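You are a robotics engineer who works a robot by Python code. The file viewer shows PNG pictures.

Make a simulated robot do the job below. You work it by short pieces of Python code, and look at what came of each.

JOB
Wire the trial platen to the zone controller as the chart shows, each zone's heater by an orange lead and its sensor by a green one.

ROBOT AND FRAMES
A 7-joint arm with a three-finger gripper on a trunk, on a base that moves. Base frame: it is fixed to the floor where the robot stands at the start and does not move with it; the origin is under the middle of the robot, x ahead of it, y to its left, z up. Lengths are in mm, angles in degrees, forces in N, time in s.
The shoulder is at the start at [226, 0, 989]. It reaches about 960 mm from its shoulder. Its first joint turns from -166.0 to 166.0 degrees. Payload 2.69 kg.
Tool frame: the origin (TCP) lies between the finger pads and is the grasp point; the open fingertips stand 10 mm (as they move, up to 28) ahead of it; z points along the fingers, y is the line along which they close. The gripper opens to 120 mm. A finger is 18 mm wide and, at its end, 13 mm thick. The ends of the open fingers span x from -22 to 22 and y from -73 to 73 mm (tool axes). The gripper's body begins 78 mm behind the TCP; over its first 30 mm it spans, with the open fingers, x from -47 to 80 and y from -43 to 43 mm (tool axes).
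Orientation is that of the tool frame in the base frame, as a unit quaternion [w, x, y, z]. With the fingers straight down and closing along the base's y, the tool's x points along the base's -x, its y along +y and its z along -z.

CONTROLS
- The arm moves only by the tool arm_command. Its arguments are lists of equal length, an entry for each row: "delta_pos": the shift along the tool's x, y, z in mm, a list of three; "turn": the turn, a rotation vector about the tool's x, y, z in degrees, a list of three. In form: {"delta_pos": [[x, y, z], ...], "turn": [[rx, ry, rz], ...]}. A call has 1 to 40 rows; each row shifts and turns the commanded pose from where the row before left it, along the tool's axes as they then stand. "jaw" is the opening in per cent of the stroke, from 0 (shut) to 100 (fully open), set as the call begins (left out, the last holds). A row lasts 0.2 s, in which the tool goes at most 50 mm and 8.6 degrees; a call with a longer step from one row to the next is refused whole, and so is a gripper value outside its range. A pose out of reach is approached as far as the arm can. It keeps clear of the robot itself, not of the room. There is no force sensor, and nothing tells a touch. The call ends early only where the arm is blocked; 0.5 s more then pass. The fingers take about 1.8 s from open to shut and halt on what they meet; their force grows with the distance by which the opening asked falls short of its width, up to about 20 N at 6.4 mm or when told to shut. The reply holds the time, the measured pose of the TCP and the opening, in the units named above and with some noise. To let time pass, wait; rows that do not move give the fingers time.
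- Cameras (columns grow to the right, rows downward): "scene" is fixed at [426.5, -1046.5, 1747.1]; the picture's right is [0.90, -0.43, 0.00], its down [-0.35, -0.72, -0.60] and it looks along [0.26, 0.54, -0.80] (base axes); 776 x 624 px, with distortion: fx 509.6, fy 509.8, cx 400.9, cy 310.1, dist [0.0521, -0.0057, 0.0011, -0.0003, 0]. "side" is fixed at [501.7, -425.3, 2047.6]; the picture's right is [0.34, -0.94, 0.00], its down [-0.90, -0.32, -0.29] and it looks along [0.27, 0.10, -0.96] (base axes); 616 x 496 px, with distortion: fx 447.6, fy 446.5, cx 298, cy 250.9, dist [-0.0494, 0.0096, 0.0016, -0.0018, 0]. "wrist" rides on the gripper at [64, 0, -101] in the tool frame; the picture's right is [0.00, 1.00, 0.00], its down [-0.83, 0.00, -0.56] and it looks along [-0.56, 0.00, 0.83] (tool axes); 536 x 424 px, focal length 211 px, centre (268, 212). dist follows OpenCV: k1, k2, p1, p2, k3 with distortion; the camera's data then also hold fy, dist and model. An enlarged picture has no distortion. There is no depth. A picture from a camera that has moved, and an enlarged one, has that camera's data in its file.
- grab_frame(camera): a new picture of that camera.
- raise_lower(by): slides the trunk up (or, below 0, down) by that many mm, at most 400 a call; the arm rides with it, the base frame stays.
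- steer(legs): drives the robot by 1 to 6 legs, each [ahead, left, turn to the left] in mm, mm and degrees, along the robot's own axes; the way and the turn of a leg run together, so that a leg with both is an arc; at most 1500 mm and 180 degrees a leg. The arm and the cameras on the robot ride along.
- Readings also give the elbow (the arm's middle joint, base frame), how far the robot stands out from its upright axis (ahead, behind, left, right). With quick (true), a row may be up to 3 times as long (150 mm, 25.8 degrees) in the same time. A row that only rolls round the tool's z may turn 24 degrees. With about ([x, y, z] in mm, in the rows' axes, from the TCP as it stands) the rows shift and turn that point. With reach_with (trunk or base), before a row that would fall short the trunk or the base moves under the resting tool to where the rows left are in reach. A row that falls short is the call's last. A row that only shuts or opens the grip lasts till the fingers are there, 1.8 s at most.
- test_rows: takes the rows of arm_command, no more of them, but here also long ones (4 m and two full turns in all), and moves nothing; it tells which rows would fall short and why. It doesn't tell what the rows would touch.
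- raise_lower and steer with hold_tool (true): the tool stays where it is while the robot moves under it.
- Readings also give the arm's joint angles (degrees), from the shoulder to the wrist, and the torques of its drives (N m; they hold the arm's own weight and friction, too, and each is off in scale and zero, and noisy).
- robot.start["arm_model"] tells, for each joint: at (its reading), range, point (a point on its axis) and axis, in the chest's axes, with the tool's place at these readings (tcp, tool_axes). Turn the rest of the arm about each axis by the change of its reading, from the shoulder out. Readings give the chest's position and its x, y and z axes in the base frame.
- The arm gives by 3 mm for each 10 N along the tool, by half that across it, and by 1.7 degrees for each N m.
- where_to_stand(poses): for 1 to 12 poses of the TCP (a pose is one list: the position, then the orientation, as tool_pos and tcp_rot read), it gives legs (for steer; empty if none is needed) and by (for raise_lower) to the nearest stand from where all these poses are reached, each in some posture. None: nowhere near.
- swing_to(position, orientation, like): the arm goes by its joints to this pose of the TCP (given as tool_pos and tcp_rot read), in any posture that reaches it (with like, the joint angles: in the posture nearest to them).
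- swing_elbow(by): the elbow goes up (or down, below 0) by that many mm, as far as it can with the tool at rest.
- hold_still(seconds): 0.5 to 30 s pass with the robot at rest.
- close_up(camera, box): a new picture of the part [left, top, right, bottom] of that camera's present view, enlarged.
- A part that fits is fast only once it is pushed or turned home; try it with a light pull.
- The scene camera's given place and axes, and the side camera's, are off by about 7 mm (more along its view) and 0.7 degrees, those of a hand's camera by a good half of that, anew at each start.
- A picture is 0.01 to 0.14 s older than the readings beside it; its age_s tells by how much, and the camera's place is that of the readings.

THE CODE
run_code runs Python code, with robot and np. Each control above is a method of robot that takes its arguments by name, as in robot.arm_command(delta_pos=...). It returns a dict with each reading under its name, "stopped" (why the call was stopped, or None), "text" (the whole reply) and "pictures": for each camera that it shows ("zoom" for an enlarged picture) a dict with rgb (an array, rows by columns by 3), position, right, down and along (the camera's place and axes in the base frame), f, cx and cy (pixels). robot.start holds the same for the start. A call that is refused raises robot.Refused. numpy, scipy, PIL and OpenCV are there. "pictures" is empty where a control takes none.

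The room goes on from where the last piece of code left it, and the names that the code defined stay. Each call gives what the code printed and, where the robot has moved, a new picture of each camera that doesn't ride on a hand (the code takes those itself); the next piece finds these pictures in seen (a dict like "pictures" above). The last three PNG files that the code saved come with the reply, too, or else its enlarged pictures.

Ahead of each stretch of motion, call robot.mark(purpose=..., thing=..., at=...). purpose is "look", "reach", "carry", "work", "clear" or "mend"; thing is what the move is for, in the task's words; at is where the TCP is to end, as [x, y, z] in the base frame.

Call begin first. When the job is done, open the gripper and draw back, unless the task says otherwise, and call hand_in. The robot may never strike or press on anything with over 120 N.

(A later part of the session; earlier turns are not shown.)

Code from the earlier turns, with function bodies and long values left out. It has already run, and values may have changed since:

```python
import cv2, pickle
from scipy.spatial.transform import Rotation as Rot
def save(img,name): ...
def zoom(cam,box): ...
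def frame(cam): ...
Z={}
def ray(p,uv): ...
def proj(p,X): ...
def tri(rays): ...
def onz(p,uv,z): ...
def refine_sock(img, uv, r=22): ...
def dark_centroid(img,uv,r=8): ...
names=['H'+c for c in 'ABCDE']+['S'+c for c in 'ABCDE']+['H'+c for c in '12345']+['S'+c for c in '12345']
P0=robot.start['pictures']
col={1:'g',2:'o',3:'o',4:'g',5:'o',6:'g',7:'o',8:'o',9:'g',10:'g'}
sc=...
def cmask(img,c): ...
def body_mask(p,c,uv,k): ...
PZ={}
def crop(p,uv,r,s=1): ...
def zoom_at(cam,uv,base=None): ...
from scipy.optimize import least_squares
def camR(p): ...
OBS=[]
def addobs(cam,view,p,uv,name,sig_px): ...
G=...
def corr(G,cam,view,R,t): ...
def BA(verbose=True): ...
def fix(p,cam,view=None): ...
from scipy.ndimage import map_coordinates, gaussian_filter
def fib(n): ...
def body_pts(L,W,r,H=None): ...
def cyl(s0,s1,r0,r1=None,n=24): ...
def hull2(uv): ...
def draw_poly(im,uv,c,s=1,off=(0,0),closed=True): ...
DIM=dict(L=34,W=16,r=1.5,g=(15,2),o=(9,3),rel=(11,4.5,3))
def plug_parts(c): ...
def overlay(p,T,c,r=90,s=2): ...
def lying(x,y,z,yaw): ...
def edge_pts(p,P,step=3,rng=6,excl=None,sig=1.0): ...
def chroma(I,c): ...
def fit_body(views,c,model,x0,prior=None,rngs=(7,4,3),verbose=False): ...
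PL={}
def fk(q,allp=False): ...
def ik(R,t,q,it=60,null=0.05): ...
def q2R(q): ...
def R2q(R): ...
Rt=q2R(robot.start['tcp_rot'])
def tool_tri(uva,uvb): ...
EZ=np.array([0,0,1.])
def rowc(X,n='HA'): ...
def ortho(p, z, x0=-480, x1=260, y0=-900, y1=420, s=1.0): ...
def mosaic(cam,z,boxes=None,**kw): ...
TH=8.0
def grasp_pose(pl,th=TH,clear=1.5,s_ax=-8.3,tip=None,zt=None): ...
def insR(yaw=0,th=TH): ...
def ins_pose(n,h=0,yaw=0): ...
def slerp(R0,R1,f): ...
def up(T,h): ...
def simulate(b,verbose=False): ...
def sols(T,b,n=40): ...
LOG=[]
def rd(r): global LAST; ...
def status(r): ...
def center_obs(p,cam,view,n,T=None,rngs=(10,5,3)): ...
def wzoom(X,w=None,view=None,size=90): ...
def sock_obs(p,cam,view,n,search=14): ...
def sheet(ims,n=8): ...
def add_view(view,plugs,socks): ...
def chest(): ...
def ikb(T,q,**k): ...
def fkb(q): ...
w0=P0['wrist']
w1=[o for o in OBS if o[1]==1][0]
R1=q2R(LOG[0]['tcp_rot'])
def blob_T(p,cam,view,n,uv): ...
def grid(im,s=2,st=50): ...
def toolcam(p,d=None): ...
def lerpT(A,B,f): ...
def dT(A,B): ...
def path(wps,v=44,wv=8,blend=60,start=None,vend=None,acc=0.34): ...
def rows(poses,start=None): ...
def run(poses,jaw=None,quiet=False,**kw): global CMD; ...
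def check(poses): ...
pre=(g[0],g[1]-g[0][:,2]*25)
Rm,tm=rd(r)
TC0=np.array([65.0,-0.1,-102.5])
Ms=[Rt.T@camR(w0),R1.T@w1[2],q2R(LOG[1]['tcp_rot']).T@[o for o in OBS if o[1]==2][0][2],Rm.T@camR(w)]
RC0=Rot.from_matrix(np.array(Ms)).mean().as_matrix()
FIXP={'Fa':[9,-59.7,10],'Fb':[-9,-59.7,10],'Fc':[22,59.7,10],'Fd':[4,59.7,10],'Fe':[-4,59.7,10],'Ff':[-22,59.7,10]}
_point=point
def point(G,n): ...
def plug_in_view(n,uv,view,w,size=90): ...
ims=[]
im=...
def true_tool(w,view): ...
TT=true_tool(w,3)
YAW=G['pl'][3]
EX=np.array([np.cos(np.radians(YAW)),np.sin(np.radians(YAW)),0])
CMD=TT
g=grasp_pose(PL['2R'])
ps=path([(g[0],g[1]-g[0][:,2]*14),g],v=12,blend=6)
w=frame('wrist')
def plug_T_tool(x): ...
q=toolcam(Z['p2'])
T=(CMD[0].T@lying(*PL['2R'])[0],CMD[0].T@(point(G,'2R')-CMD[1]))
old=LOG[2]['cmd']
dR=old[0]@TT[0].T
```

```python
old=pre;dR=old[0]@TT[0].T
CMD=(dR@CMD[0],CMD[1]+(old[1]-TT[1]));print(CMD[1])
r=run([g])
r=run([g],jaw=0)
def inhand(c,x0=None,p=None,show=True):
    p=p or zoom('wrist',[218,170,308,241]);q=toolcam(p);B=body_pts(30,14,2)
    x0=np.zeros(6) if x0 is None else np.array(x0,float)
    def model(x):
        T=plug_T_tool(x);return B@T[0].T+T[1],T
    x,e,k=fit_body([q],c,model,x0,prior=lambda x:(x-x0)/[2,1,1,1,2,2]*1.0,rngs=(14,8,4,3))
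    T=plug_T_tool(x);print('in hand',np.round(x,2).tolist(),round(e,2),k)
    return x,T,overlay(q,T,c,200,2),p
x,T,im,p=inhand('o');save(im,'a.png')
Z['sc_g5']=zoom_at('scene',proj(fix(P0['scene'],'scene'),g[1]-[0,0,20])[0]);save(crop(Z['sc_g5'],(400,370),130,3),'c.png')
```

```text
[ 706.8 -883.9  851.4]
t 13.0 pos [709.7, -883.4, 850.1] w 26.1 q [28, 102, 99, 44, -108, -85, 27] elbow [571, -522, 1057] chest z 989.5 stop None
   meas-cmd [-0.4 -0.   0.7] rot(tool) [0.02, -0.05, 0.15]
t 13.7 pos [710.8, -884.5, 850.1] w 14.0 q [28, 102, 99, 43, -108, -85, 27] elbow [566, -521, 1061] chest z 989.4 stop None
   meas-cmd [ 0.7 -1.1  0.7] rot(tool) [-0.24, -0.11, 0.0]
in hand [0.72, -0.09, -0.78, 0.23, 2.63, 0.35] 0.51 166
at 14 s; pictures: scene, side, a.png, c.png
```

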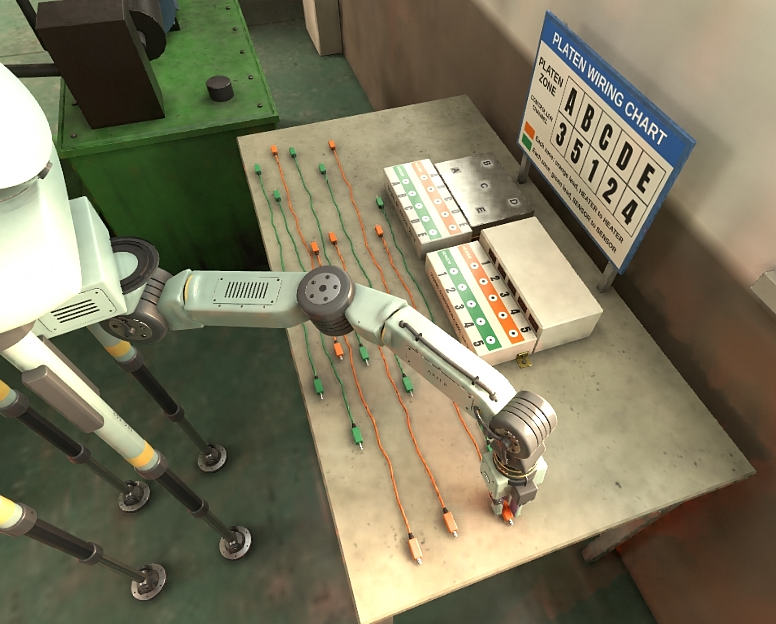

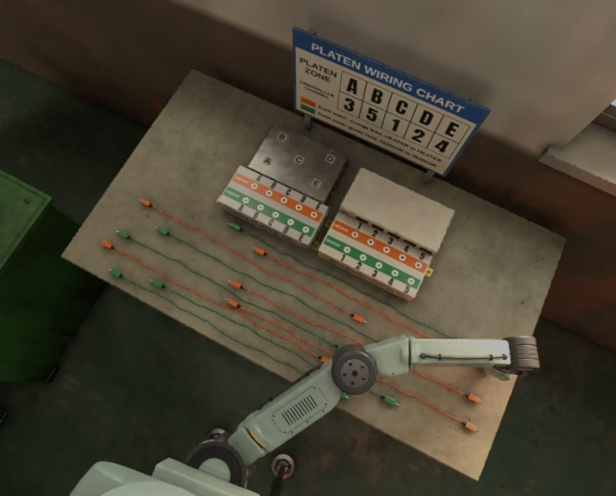

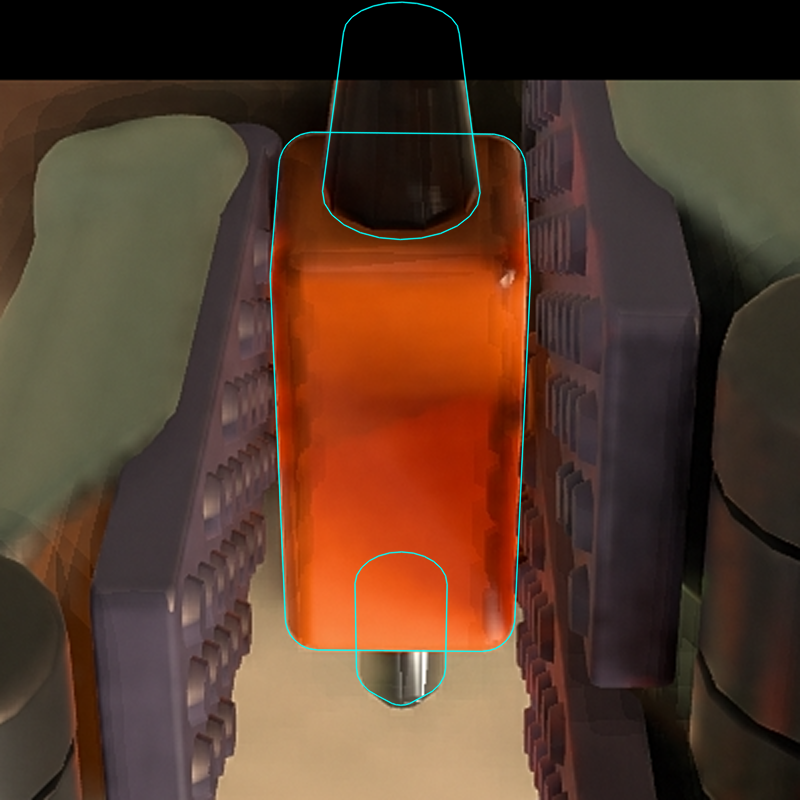

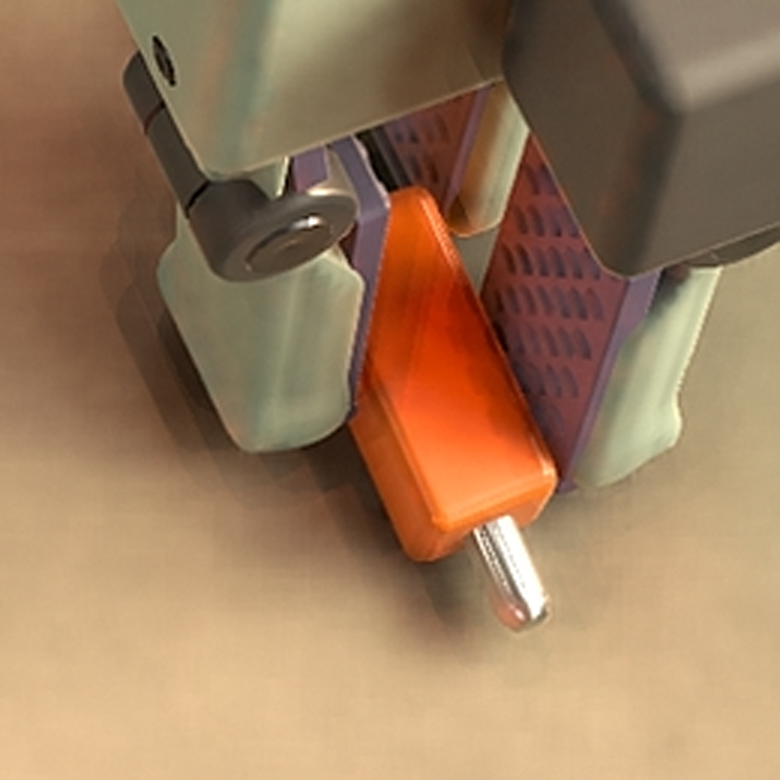

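```python
def place_pose(X,Tp,h,yaw=0):
    """tool pose with the plug upright and its front face h above X"""
    f=Rot.from_euler('z',yaw,degrees=True).apply(EX);e0=-EZ;e2=-f;Rp=np.stack([e0,np.cross(e2,e0),e2],1)
    R=Rp@Tp[0].T;return R,np.array(X)+EZ*(h+15)-R@Tp[1]
HX=np.array([0.5,-0.1,-0.5,0,0,0.3]);Tp=plug_T_tool(HX)
hv=place_pose(point(G,'H4'),Tp,22)
W1=up(g,70);W2=(slerp(g[0],hv[0],.92),hv[1]+EZ*70)
ps=path([W1,W2,hv],blend=[50,55]);ps+=[hv]
print(len(ps),check(ps))
q_=np.array(LAST['joint angles'])
for T in ps[::3]:
    q_,e=ikb(T,q_,null=0);print(np.round(T[1]),np.round(q_),round(e,1),np.round(fkb(q_)[2][3]))
```

```text
20 every row is in reach
[ 710. -883.  864.] [  28.  103.   99.   43. -109.  -86.   27.] 0.0 [ 567. -522. 1065.]
[ 735. -839.  930.] [  26.  111.  101.   47. -105.  -93.   36.] 0.0 [ 563. -506. 1110.]
[ 771. -774.  946.] [ 17. 115. 101.  65. -92. -93.  43.] 0.0 [ 580. -452. 1135.]
[ 807. -709.  962.] [  5. 117.  99.  84. -76. -92.  51.] 0.0 [ 592. -388. 1150.]
[ 844. -644.  978.] [ -8. 119.  98. 100. -58. -87.  59.] 0.0 [ 594. -313. 1158.]
[ 877. -585.  979.] [-22. 119. 103. 113. -35. -77.  64.] 0.0 [ 583. -240. 1160.]
[ 883. -573.  926.] [-21. 119. 116. 117. -17. -74.  57.] 0.0 [ 588. -241. 1149.]
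at 14 s; pictures: scene, side
```

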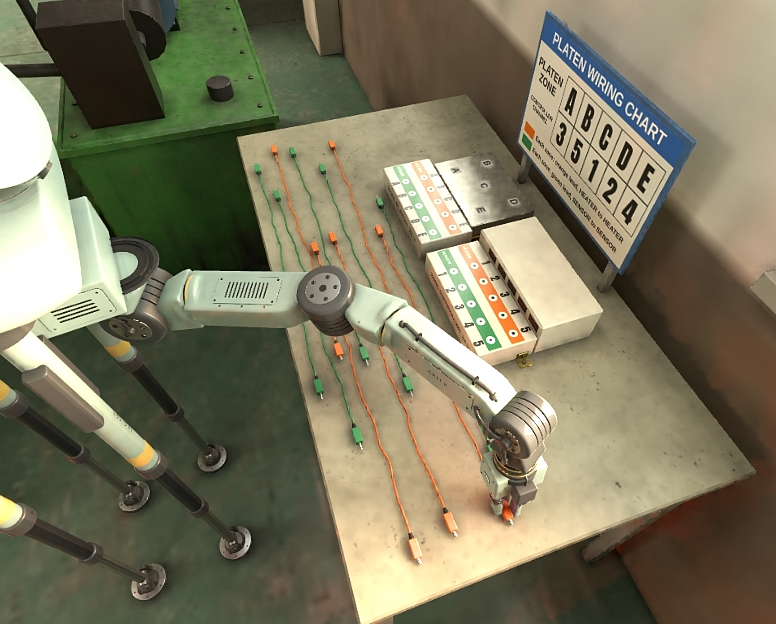

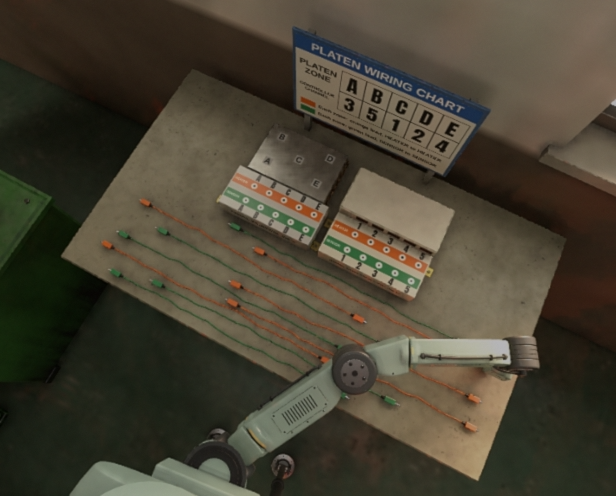

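```python
robot.mark(purpose='carry',thing='orange lead to controller channel 4 heater socket',at=(hv[1]-[0,0,22]).tolist())
r=run(ps)
w=frame('wrist');save(cv2.resize(w['rgb'],None,fx=2,fy=2,interpolation=cv2.INTER_CUBIC),'a.png')
x,T,im,p=inhand('o',HX)
save(zoom('wrist',[195,160,331,268])['rgb'],'b.png')
a=zoom_at('scene',proj(fix(P0['scene'],'scene'),point(G,'H4')+[0,0,25])[0]);b=zoom_at('side',proj(fix(P0['side'],'side'),point(G,'H4')+[0,0,25])[0])
save(sheet([a['rgb'],b['rgb']]),'c.png')
```

```text
t 18.0 pos [881.7, -573.9, 925.1] w 14.0 q [-26, 105, 104, 117, -12, -78, 72] elbow [606, -201, 1071] chest z 988.7 stop None
   meas-cmd [-1.5 -0.6 -0.6] rot(tool) [0.06, -0.1, -0.1]
in hand [-0.16, -0.13, 1.3, 0.34, -1.09, -0.18] 0.52 162
at 18 s; pictures: scene, side, a.png, b.png, c.png
```

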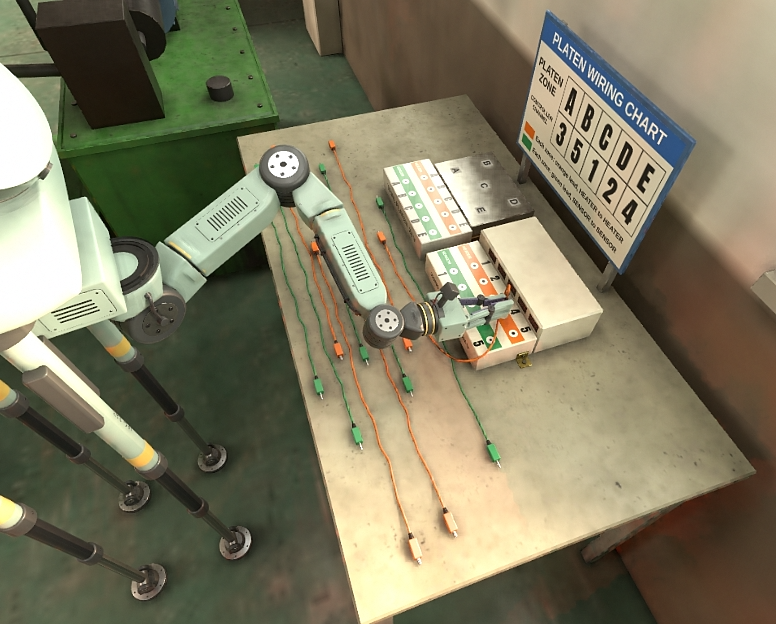

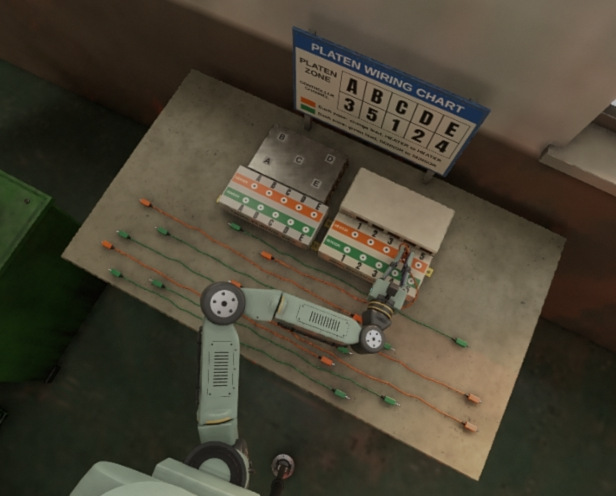

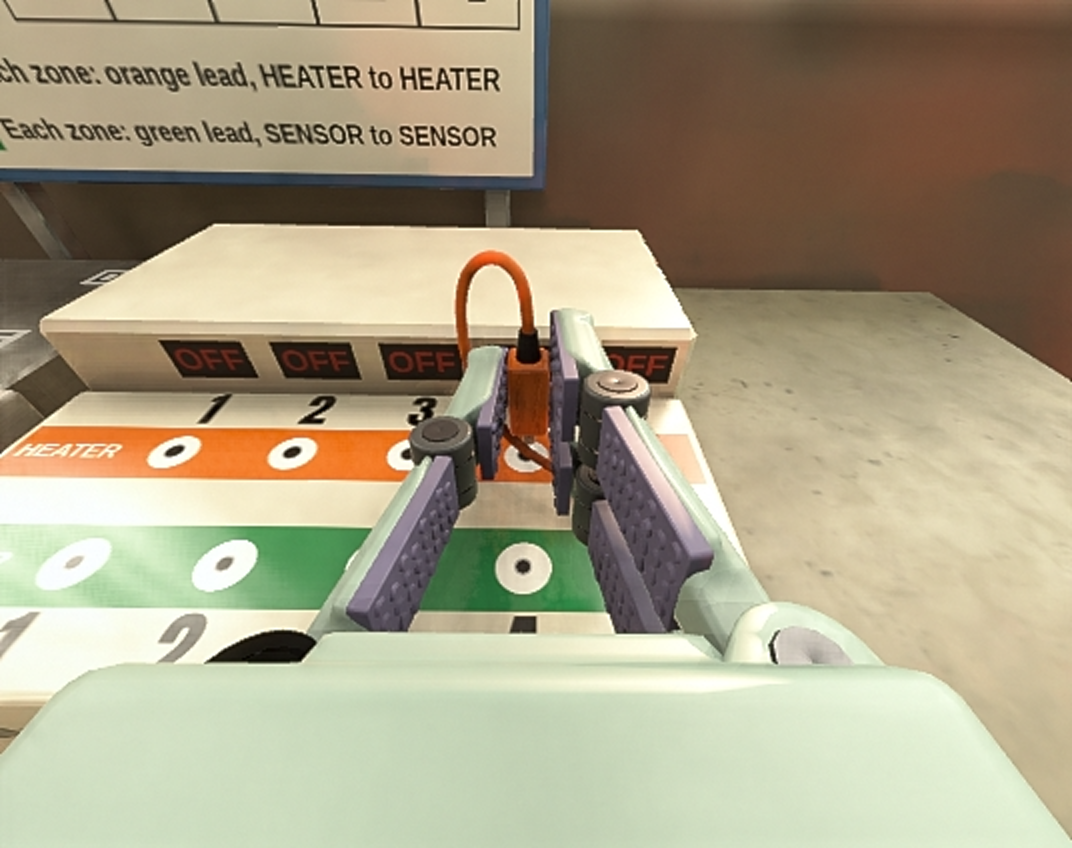

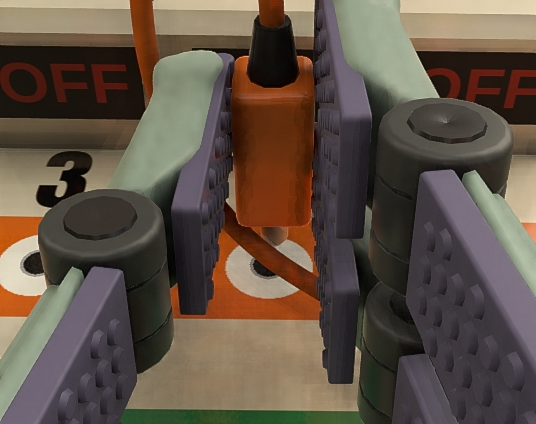

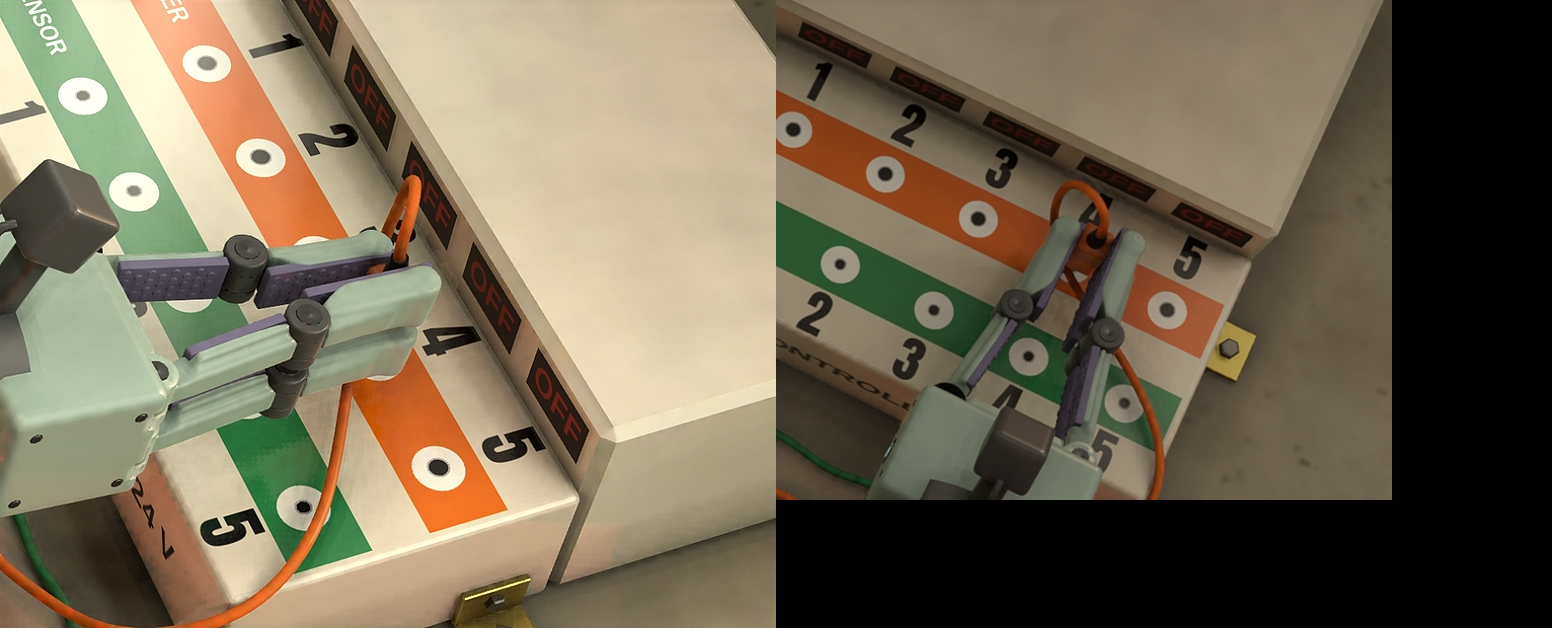

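```python
save(add_view(4,[],['H1','H2','S2','S4']),'a.png');BA()
TT=true_tool(w,4);print('true-cmd',TT[1]-CMD[1],np.round(np.degrees(Rot.from_matrix(CMD[0].T@TT[0]).as_rotvec()),2))
def toworld(TT,T): return TT[0]@T[0],TT[0]@T[1]+TT[1]
Tw=toworld(TT,plug_T_tool(HX))
bs=fix(b,'side');as_=fix(a,'scene')
def gam(im,k=1.0): return np.clip(255*(im/255.)**0.6*k,0,255).astype(np.uint8)
gq=np.round(proj(bs,Tw[1])[0]).astype(int)
save(sheet([gam(crop(bs,gq,50,6)),overlay(bs,Tw,'o',50,6)]),'b.png')
q=toolcam(p);save(sheet([gam(crop(q,proj(q,plug_T_tool(HX)[1])[0],170,2)),overlay(q,plug_T_tool(HX),'o',170,2)]),'c.png')
```

```text
H1 9.13 0.06 72; H2 9.13 0.06 72; S2 9.06 0.05 40; S4 9.09 0.04 72; 
scene [0.44, -0.56, 20.07, 0.13, 0.99, 0.61] +- [1.08, 0.93, 1.15, 0.04, 0.05, 0.05]
side [-2.46, -2.5, -10.16, -0.14, -0.22, 0.09] +- [1.52, 2.07, 1.11, 0.09, 0.07, 0.05]
wrist [2.32, -0.46, -0.95, -0.03, 0.02, -0.16] +- [0.29, 0.27, 0.44, 0.09, 0.07, 0.07]
pl [922.34, -108.76, 877.79, -7.84, 48.14, 50.06] +- [0.74, 0.56, 0.67, 0.07, 0.06, 0.12]
ct [878.61, -426.36, 877.71, -7.82, 48.12, 50.06] +- [0.59, 0.49, 0.68, 0.06, 0.07, 0.1]
zp [824.63] +- [0.68]
zt [818.06] +- [1.35]
('v', 0) [-0.0, 0.49, -0.1, -0.04, -0.07, 0.03] +- [0.68, 0.65, 0.63, 0.09, 0.07, 0.06]
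('v', 1) [0.31, -0.2, -0.16, 0.03, 0.04, -0.0] +- [0.53, 0.54, 0.46, 0.08, 0.07, 0.06]
('v', 2) [1.17, 0.14, -0.28, -0.0, 0.07, 0.08] +- [0.61, 0.61, 0.58, 0.1, 0.1, 0.09]
('v', 3) [0.58, -0.55, 0.29, 0.03, 0.05, 0.0] +- [0.57, 0.53, 0.57, 0.11, 0.11, 0.09]
('v', 4) [0.82, 1.28, -1.34, -0.1, 0.07, -0.11] +- [0.53, 0.54, 0.5, 0.1, 0.09, 0.07]
rms 0.30806160559734797 [('wrist', 0, 'H2', [-1.5, -0.7]), ('wrist', 4, 'H2', [-1.1, -0.1]), ('wrist', 0, 'H1', [0.9, 0.2]), ('wrist', 4, 'H1', [0.9, 0.0]), ('side', None, '2R', [0.8, 0.0])]
true-cmd [-2.6  0.2 -1.5] [-0.1 -0.  -0.1]
at 18 s; pictures: a.png, b.png, c.png
```

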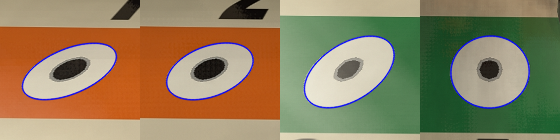

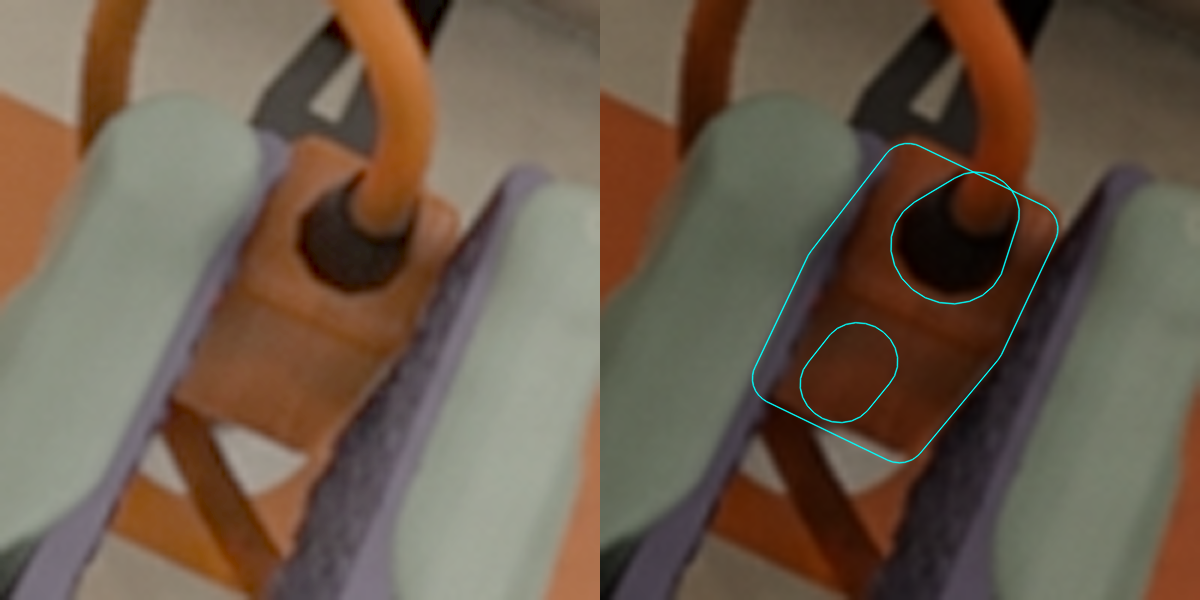

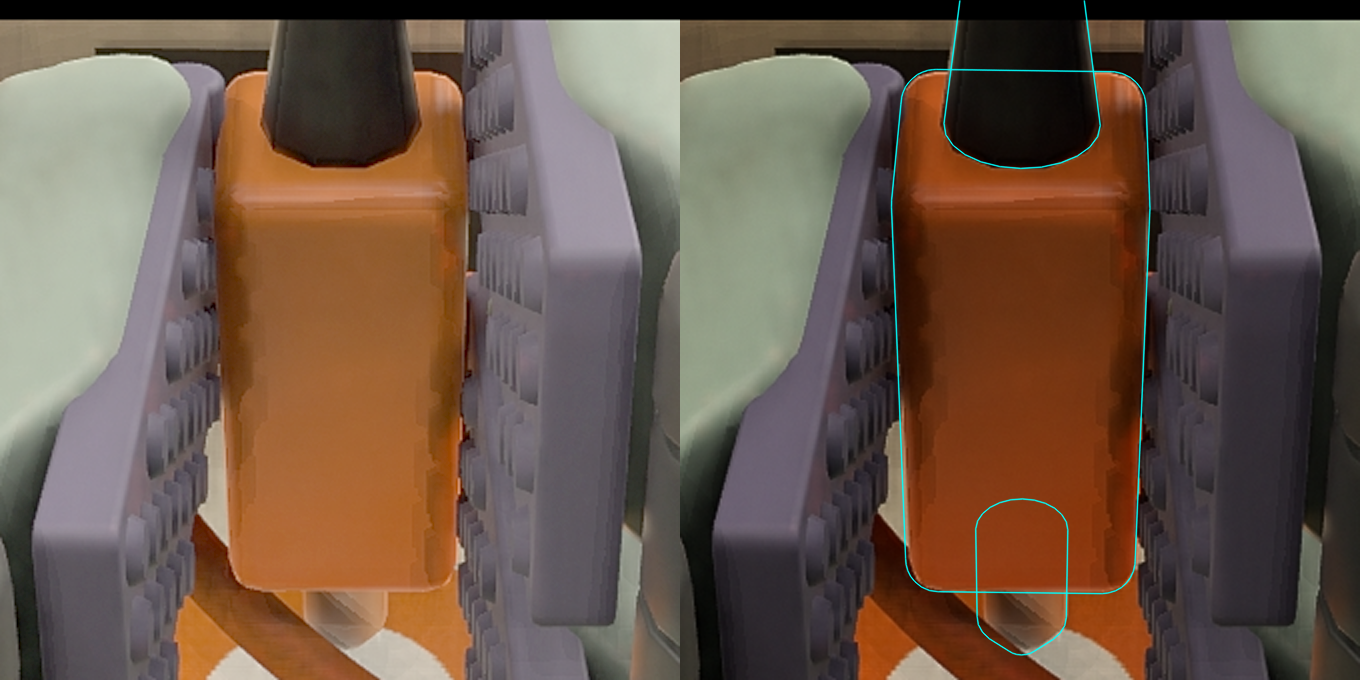

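```python
def fit_edges(views,model,x0,prior,rngs=(8,4,2.5),keep=None,sig=0.8):
    """generic colour edges. model(x)-> list over views of (points, list of excluding point sets)"""
    x=np.array(x0,float)
    for rng in rngs:
        data=[]
        for vi,(p,(P,exs)) in enumerate(zip(views,model(x))):
            ex=[hull2(proj(p,E)).astype(np.float32) for E in exs]
            e=edge_pts(p,P,rng=rng,step=2,sig=sig,excl=lambda q:any(cv2.pointPolygonTest(h,(float(q[0]),float(q[1])),True)>-2.5 for h in ex))
            if e is None: data.append(None);continue
            out,ts,I,Q,N=e;cg=np.linalg.norm(np.gradient(I,axis=1),axis=2)*4;k=cg.argmax(1)
            ok=(cg.max(1)>3)&(k>0)&(k<len(ts)-1)
            if keep is not None: ok&=keep(vi,Q,N)
            # sub-pixel: centroid of the gradient peak
            wgt=np.clip(cg-0.6*cg.max(1,keepdims=True),0,None)*(np.abs(np.arange(len(ts))[None]-k[:,None])<=6);tt=(wgt*ts).sum(1)/np.maximum(wgt.sum(1),1e-9)
            data.append((np.array([o[0] for o in out])[ok],np.array([o[1] for o in out])[ok],np.array([o[2] for o in out])[ok],N[ok],(Q+tt[:,None]*N)[ok]))
        def res(xx):
            r=[]
            for p,(P,_),d in zip(views,model(xx),data):
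                if d is None or len(d[0])==0: continue
                a,b,f,N,M=d;uv=proj(p,P);r.append((((1-f[:,None])*uv[a]+f[:,None]*uv[b]-M)*N).sum(1))
            r=np.concatenate(r);r=np.sign(r)*np.sqrt(.5**2*np.log1p((r/.5)**2))
            return np.concatenate([r,prior(xx)])
        s=least_squares(res,x);x=s.x
    return x,float(np.median(np.abs(s.fun))),len(s.fun),data
V3={n:[o for o in OBS if o[1]==3 and o[5]==n][0] for n in('2R',)}
q=fix(Z['p1'],'wrist',3);T0=lying(*G['2R'],G['zp'][0],-97.9)
def model(x):
    T=lying(x[0],x[1],G['zp'][0],x[2]);f=lambda P:P@T[0].T+T[1]
    return [(f(body_pts(x[3],x[4],x[5])),[f(P) for P in plug_parts('o')[1:]])]
x0=np.array([*G['2R'],-97.9,30,14,1.7]);x,e,k,_=fit_edges([q],model,x0,lambda x:(x-x0)/[5,5,5,1,1,.5]);print('p1',np.round(x,2).tolist(),e,k)
for nm,n in(('5R','5R'),('8R','8R'),('3R','3R'),('2L','2L')):
    vs=[fix(PZ['scene',n][0],'scene'),fix(PZ['side',n][0],'side')]
    def model(x):
        T=lying(*x[:4]);f=lambda P:P@T[0].T+T[1]
        return [(f(body_pts(x[4],x[5],1.7)),[f(P) for P in plug_parts('o')[1:]])]*2
    x0=np.array([*PL[n],30,14]);x,e,k,_=fit_edges(vs,model,x0,lambda x:(x-x0)/[5,5,5,5,1,1],rngs=(4,2.5));print(n,np.round(x,2).tolist(),e,k)
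# held plug, wrist + side
for L,W,rr in((30,14,2),(30,14,1.5)):
  for pw in (0.2,3):
    B=body_pts(L,W,rr)
    def model(x):
        T=plug_T_tool(x);f=lambda P:P@T[0].T+T[1];Tw=toworld(TT,T);fw=lambda P:P@Tw[0].T+Tw[1]
        return [(f(B),[f(plug_parts('o')[2])]),(fw(B),[fw(plug_parts('o')[2])])]
    fd=proj(bs,Tw[1]+EX)[0]-proj(bs,Tw[1])[0];fd/=np.linalg.norm(fd)
    x0=np.array([0.1,-.1,.4,0,0,0.])
    x,e,k,data=fit_edges([toolcam(p),bs],model,x0,lambda x:(x-x0)/[3,1,3,.2,pw,1],keep=lambda vi,Q,N:(np.abs(N@fd)>.9) if vi else (np.abs(N[:,1])>.9),rngs=(5,3,2.5))
    print(rr,pw,np.round(x,2).tolist(),round(e,2),[len(d[0]) for d in data])
    x,e,k,data=fit_edges([toolcam(p)],model,x0,lambda x:(x-x0)/[3,1,3,.2,pw,1],keep=lambda vi,Q,N:(np.abs(N[:,1])>.9),rngs=(5,3,2.5))
    print('  wrist only',np.round(x,2).tolist(),round(e,2),[len(d[0]) for d in data])
```

```text
p1 [709.46, -894.94, -97.75, 29.68, 13.96, 1.75] 0.19563010221002303 155
5R [616.53, -869.81, 824.47, -95.94, 29.87, 13.66] 0.08216434953763449 198
8R [579.36, -470.74, 824.66, -97.87, 29.78, 13.78] 0.15218018342670764 153
3R [716.81, -517.07, 824.82, -99.41, 29.66, 13.75] 0.10642580239533136 153
2L [806.21, -190.27, 824.67, 82.34, 29.75, 13.61] 0.1065060465278245 137
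2 0.2 [0.11, -0.1, 0.18, 0.01, -0.06, -0.39] 0.24 [46, 14]
  wrist only [0.22, -0.1, -0.0, 0.01, -0.0, -0.32] 0.12 [46]
2 3 [0.0, -0.1, 0.4, 0.01, -0.64, -0.33] 0.15 [46, 15]
  wrist only [0.16, -0.1, 0.11, 0.01, -0.19, -0.32] 0.11 [46]
1.5 0.2 [0.16, -0.1, 0.44, 0.01, 0.05, -0.19] 0.25 [48, 17]
  wrist only [-0.75, -0.1, 1.72, 0.01, 0.0, -0.32] 0.14 [52]
1.5 3 [-0.12, -0.1, 0.53, 0.0, 1.8, -0.33] 0.23 [55, 19]
  wrist only [-0.53, -0.1, 1.28, 0.0, 0.74, -0.3] 0.16 [53]
at 18 s; pictures: none, as the robot has not moved
```

```python
YAW=G['pl'][3];EX=np.array([np.cos(np.radians(YAW)),np.sin(np.radians(YAW)),0]);EY=np.array([-EX[1],EX[0],0])
HX=np.array([0.0,-0.1,0.45,0,0,-0.3]);Tp=plug_T_tool(HX)
def off(T,u=0,v=0,h=0): return T[0],T[1]+u*EX+v*EY+h*EZ
S=place_pose(point(G,'H4'),Tp,0)
robot.mark(purpose='mend',thing='lead the orange cable off heater socket 4',at=off(S,h=15)[1].tolist())
ps=path([off(S,20,-5,70),off(S,62,-65,80),off(S,5,-4,24),off(S,h=15)],v=28,blend=[30,30,8]);ps+=[ps[-1]]
print(len(ps));r=run(ps)
def views3(X,fn='c.png'):
    a=zoom_at('scene',proj(fix(P0['scene'],'scene'),X)[0]);b=zoom_at('side',proj(fix(P0['side'],'side'),X)[0])
    save(sheet([a['rgb'],gam(b['rgb'])]),fn);return a,b
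w=frame('wrist');save(cv2.resize(w['rgb'],None,fx=2,fy=2,interpolation=cv2.INTER_CUBIC),'a.png')
a,b=views3(point(G,'H4')+[0,0,25])
```

```text
11
t 20.6 pos [882.7, -573.6, 921.0] w 14.0 q [-25, 105, 105, 116, -12, -78, 71] elbow [606, -206, 1073] chest z 987.4 stop None
   meas-cmd [-0.6 -0.7  1.4] rot(tool) [0.11, 0.11, -0.28]
at 21 s; pictures: scene, side, a.png, c.png
```

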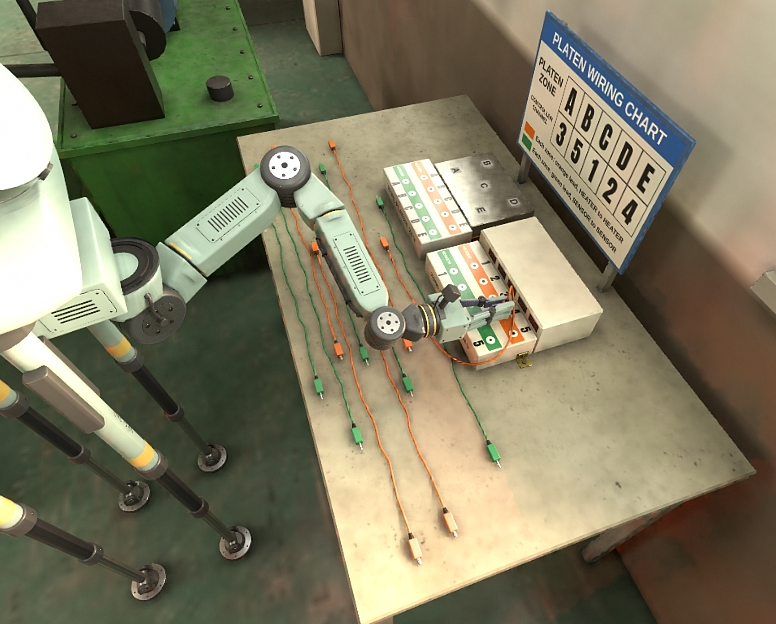

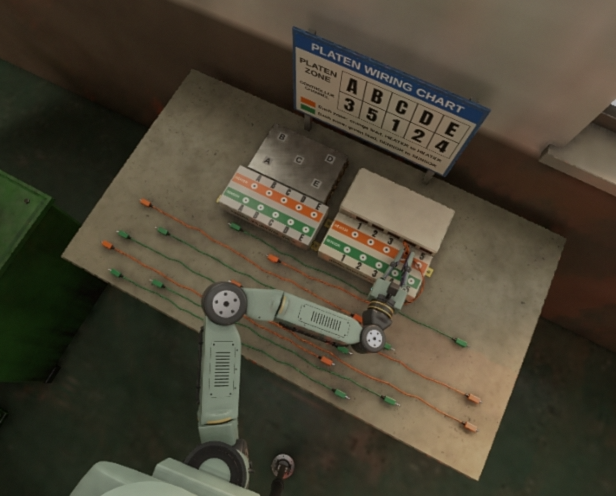

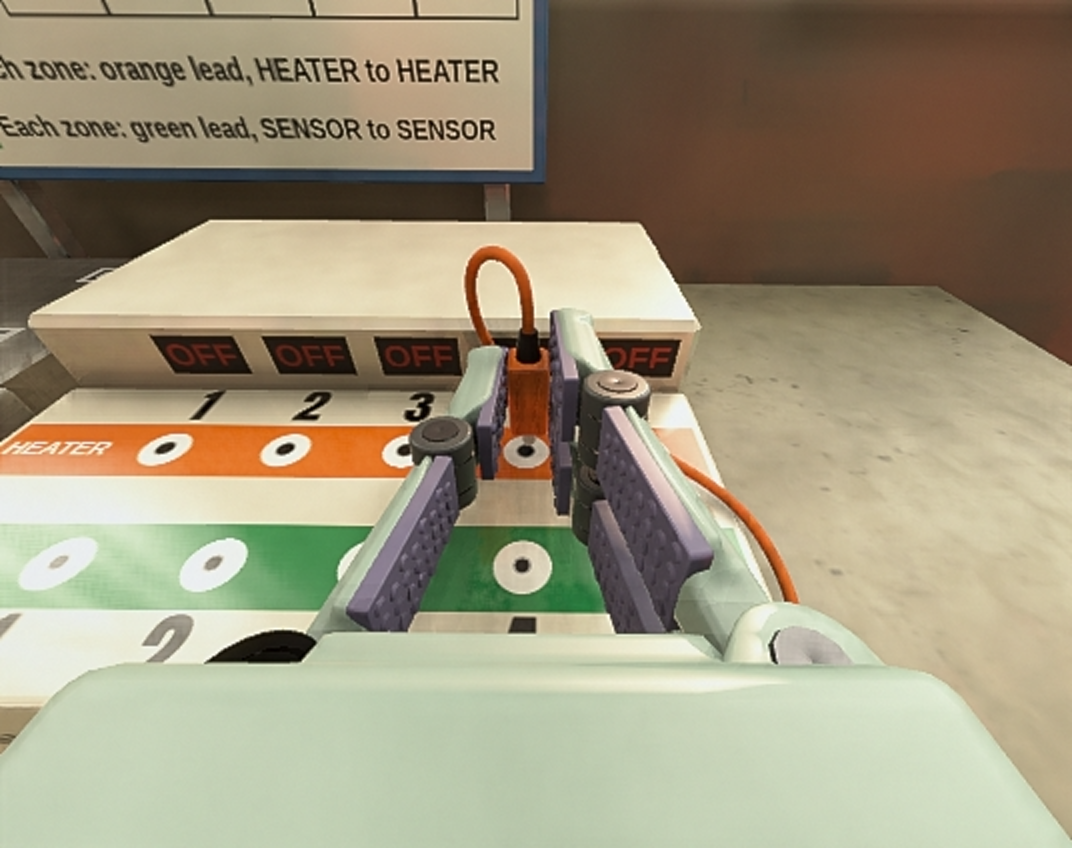

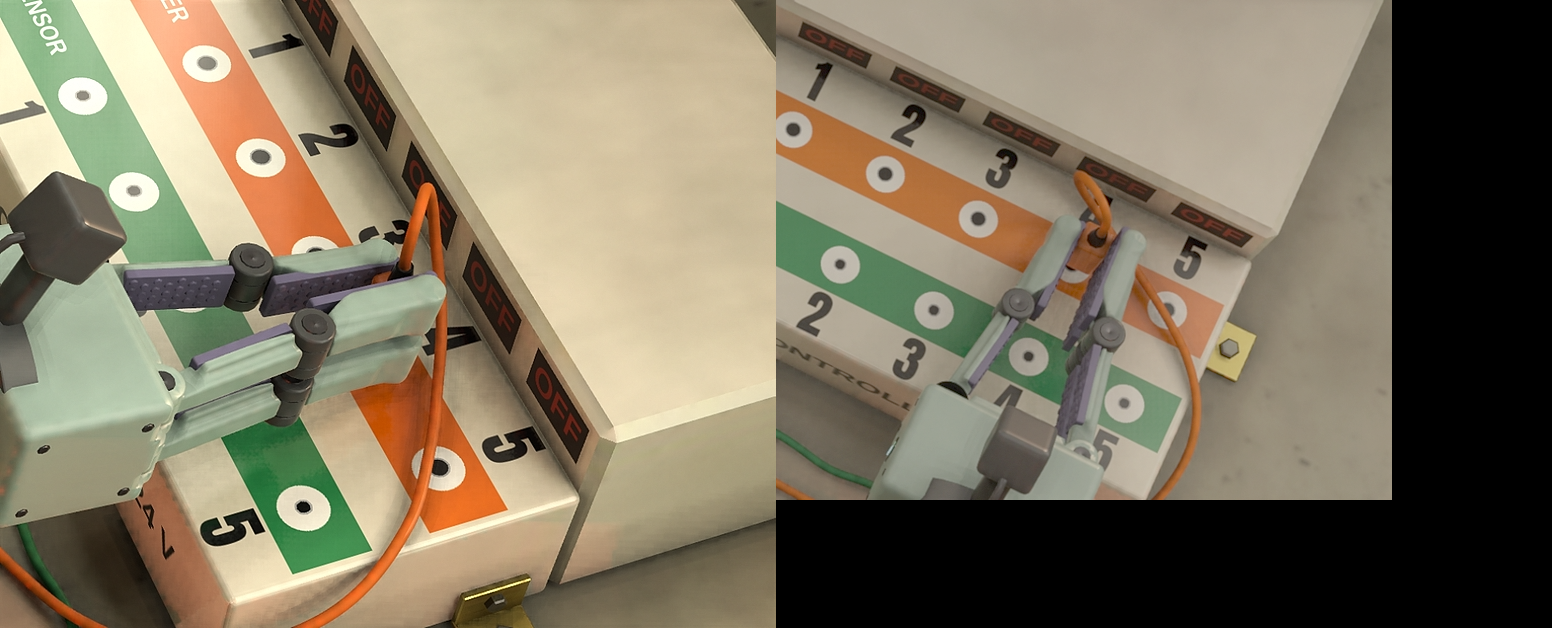

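```python
def sock_hole(p,q,X,rad,search=4):
    """dark hole centre near the predicted place; q = calibrated camera"""
    a=np.linspace(0,2*np.pi,48,endpoint=False);circ=lambda X,r: proj(q,X+r*np.stack([np.cos(a),np.sin(a),0*a],1))
    img=gaussian_filter(p['rgb'].astype(float),(.8,.8,0));gr=img.mean(2)
    smp=lambda I,uv: map_coordinates(I,[uv[...,1],uv[...,0]],order=1,mode='nearest')
    pxmm=p['f']/((X-q['position'])@q['along']);g=np.arange(-search*pxmm,search*pxmm,1.);D=np.stack(np.meshgrid(g,g),-1).reshape(-1,2)
    ci,co=circ(X,rad*.6),circ(X,rad+2.5);mn=img.min(2)
    scv=np.percentile(smp(mn,co[None]+D[:,None]),35,axis=1)-np.percentile(smp(gr,ci[None]+D[:,None]),65,axis=1);d=D[scv.argmax()]
    return onz(q,proj(q,X)[0]+d,X[2]),scv.max()
def sock_fit(p,q,n):
    X=point(G,n);Xc,scv=sock_hole(p,q,X,3 if n[0]=='H' else 2.1)
    if scv<20: return None
    a=np.linspace(0,2*np.pi,90,endpoint=False);circ=lambda X,r: proj(q,X+r*np.stack([np.cos(a),np.sin(a),0*a],1))
    img=gaussian_filter(p['rgb'].astype(float),(.8,.8,0));smp=lambda I,uv: map_coordinates(I,[uv[...,1],uv[...,0]],order=1,mode='nearest')
    for span in(1.6,.8):
        rr=np.arange(9.1-span,9.1+span+.01,.04);U=np.stack([circ(Xc,r) for r in rr],1);I=np.stack([smp(img[...,k],U) for k in range(3)],-1)
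        ch=chroma(I,'o' if n[0]=='H' else 'g');gr=np.linalg.norm(np.gradient(I,axis=1),axis=2);k=gr.argmax(1)
        inside=(U[...,0].min(1)>1)&(U[...,0].max(1)<img.shape[1]-2)&(U[...,1].min(1)>1)&(U[...,1].max(1)<img.shape[0]-2)
        ok=(ch[:,-1]-ch[:,0]>0.05)&(np.abs(ch[:,0])<.09)&(I[:,0].min(1)>I[:,-1].min(1)+10)&(k>1)&(k<len(rr)-2)&inside
        if ok.sum()<32: return None
        A=np.stack([np.cos(a),np.sin(a)],1)[ok]
        s=least_squares(lambda x:np.r_[A@x[:2]+x[2]-rr[k][ok],(x[2]-9.1)*2],[0,0,9.1],loss='cauchy',f_scale=.08);Xc=Xc+np.r_[s.x[:2],0]
    good=int((np.abs(s.fun)<.15).sum())
    if good<30: return None
    uv=proj(q,Xc)[0];pxmm=p['f']/((X-q['position'])@q['along']);r=int(14*pxmm);g=np.round(uv).astype(int);im=crop(p,g,r,70/r);draw_poly(im,circ(Xc,s.x[2]),(0,0,255),70/r,g-r)
    return uv,Xc,good,im[:140,:140]
def cam_at(p,T):
    q=toolcam(p);Rc=camR(q);q['position']=T[0]@q['position']+T[1];q['right'],q['down'],q['along']=(T[0]@Rc).T;return q
def est_tool(w=None):
    """mean of the commanded pose, the reading and the camera's reading"""
    Rm,tm=q2R(LAST['tcp_rot']),np.array(LAST['tool_pos']);Rs=[Rm];ts=[tm]
    if w is not None:
        Rc=camR(w)@RC0.T;Rs.append(Rc);ts.append(np.array(w['position'])-Rc@TC0)
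    Rs.append(CMD[0])
    return Rot.from_matrix(np.array(Rs)).mean().as_matrix(),np.mean(ts,0)
def localize(target=None,maxn=7,verbose=True):
    w=frame('wrist');T0=est_tool(w);q=cam_at(w,T0);obs=[];ims=[]
    cand=[]
    for n in names:
        g=proj(q,point(G,n))[0]
        if 12<g[0]<524 and 100<g[1]<308 and (point(G,n)-q['position'])@q['along']>30: cand.append((np.linalg.norm(point(G,n)-T0[1]),n,g))
    for _,n,g in sorted(cand):
        if len(obs)>=maxn: break
        l=np.clip(g[0]-45,0,446);t=np.clip(g[1]-35.5,0,353);p=zoom('wrist',[l,t,l+90,t+71]);o=sock_fit(p,cam_at(p,T0),n)
        if o is None: continue
        obs.append((n,p,o[0],o[2]));ims.append(o[3])
    def Tx(x): return Rot.from_rotvec(np.radians(x[3:])).as_matrix()@T0[0],T0[1]+x[:3]
    def res(x):
        T=Tx(x);r=[(proj(cam_at(p,T),point(G,n))[0]-uv)/(0.6 if n==target else 1.0) for n,p,uv,k in obs]
        r=np.concatenate(r) if r else np.zeros(0);r=np.sign(r)*np.sqrt(4*np.log1p(r*r/4))
        return np.r_[r,x[:3]/1.0,x[3:]/.12]
    s=least_squares(res,np.zeros(6));T=Tx(s.x)
    if verbose: print('sockets',[(n,k) for n,p,uv,k in obs],'max res',round(np.abs(s.fun[:-6]).max(),1) if obs else None,'shift',np.round(s.x,2).tolist())
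    return T,obs,ims,w
def pin_err(T,Tp,n,c):
    Tw=toworld(T,Tp);face=Tw[1]+15*Tw[0][:,0];tip=face+DIM[c][0]*Tw[0][:,0]
    return rowc(tip,n),rowc(face,n)
TT,obs,ims,w=localize('H4');save(sheet(ims),'a.png')
print([np.round(v,2).tolist() for v in pin_err(TT,Tp,'H4','o')],TT[1]-CMD[1])
def inhand(c,x0=None,pw=0.2,rngs=(10,5,3,2.5)):
    p=zoom('wrist',[218,165,308,236]);q=toolcam(p);B=body_pts(30,14,1.85);x0=np.zeros(6) if x0 is None else np.array(x0,float)
    def model(x):
        T=plug_T_tool(x);f=lambda P:P@T[0].T+T[1];return [(f(B),[f(plug_parts(c)[2])])]
    x,e,k,data=fit_edges([q],model,x0,lambda x:(x-x0)/[3,.15,1.0,.2,pw,.7],keep=lambda vi,Q,N:(np.abs(N[:,1])>.9),rngs=rngs)
    T=plug_T_tool(x);print('in hand',np.round(x,2).tolist(),round(e,2),len(data[0][0]))
    return x,T,overlay(q,T,c,200,1.5),p
x,T,im,p=inhand('o',HX);save(im,'b.png')
bs=fix(b,'side');Tw=toworld(TT,Tp);save(gam(overlay(bs,Tw,'o',50,6)),'c.png')
```

```text
sockets [('S4', 79), ('H4', 73), ('H3', 50), ('S2', 84), ('H2', 80), ('S1', 86), ('H1', 84)] max res 0.9 shift [-0.18, -0.91, -1.58, -0.12, -0.02, 0.01]
[[-0.12, -1.28, 4.39], [-0.13, -1.24, 14.39]] [-0.3 -1.1 -0.7]
in hand [-0.46, -0.1, 1.4, 0.0, 0.02, -0.26] 0.42 49
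at 21 s; pictures: a.png, b.png, c.png
```

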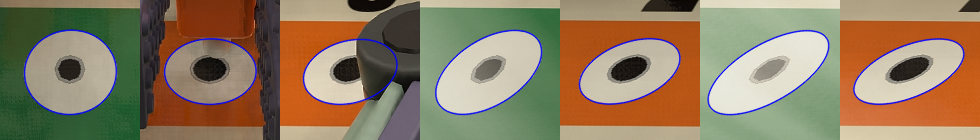

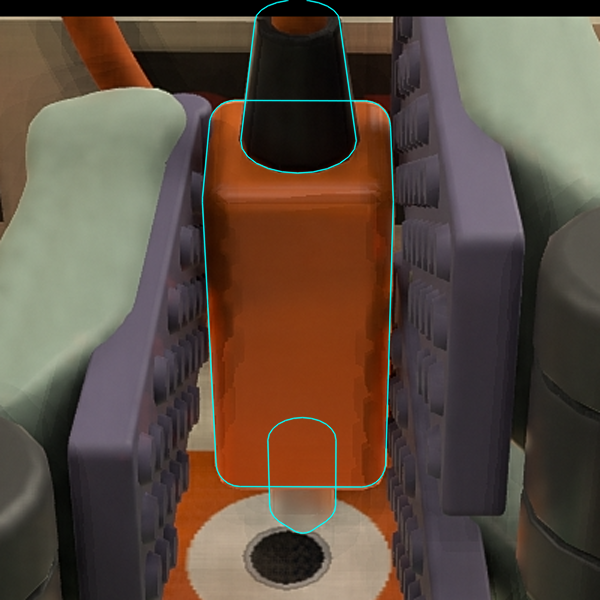

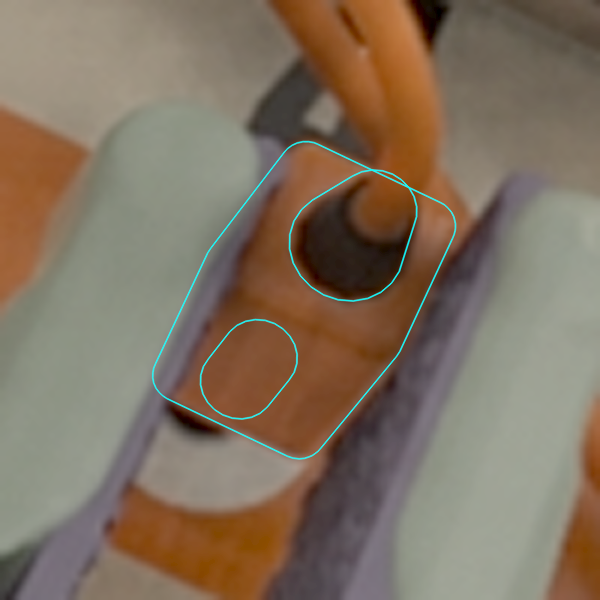

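```python
def force(r,ref):
    """rough outside force on the plug (base axes) from the change of the joint torques"""
    q=np.array(r['joint angles']);R,t,pts,ax=fk(q,True);tp=t+R@np.array([-10,0,27.])
    J=np.cross(ax,(tp-pts)/1000);d=np.array(r['joint torques'])-np.array(ref['joint torques'])
    Wt=np.array([1/.8,1/.8,1/.6,1/.6,1/.15,1/.15,1/.15])
    F=-np.linalg.lstsq(np.vstack([J*Wt[:,None],np.eye(3)/15]),np.r_[d*Wt,0,0,0],rcond=None)[0]
    return np.round([F@EX,F@EY,F[2]],1),np.round(d,2).tolist()
tip,face=pin_err(TT,Tp,'H4','o');ref=LAST
A=off(CMD,-tip[0],-tip[1],0);Z0=off(A,h=-face[2])
robot.mark(purpose='work',thing='press the orange plug into heater socket 4',at=Z0[1].tolist())
ps=[off(Z0,h=h) for h in(13,11.5,9,6,3,0.5,-1.5,-1.5)]
r=run(ps);print(force(r,ref))
TT,obs,ims,w=localize('H4');print([np.round(v,2).tolist() for v in pin_err(TT,Tp,'H4','o')],TT[1]-CMD[1])
x,T,im,p=inhand('o',HX);save(im,'b.png')
a,b=views3(point(G,'H4')+[0,0,25])
```

```text
t 22.2 pos [884.6, -573.0, 909.2] w 14.0 q [-25, 104, 107, 116, -9, -78, 70] elbow [607, -202, 1063] chest z 987.6 stop None
   meas-cmd [ 1.  -1.4  5.5] rot(tool) [-0.21, 0.85, -0.37]
(array([ 0.2, -1.2,  8.5]), [-1.27, -3.7, 6.26, 1.35, -1.9, 0.48, 0.0])
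sockets [('S4', 82), ('H3', 63), ('S3', 44), ('H2', 83), ('S2', 80), ('H1', 82), ('S1', 63)] max res 1.0 shift [-1.59, -0.14, -1.58, -0.09, -0.12, -0.04]
[[0.27, 0.08, -6.03], [0.15, 0.14, 3.97]] [-0.4 -0.9  4.5]
in hand [-0.08, -0.1, 0.49, 0.0, 0.0, -0.3] 0.16 49
at 22 s; pictures: scene, side, b.png, c.png
```

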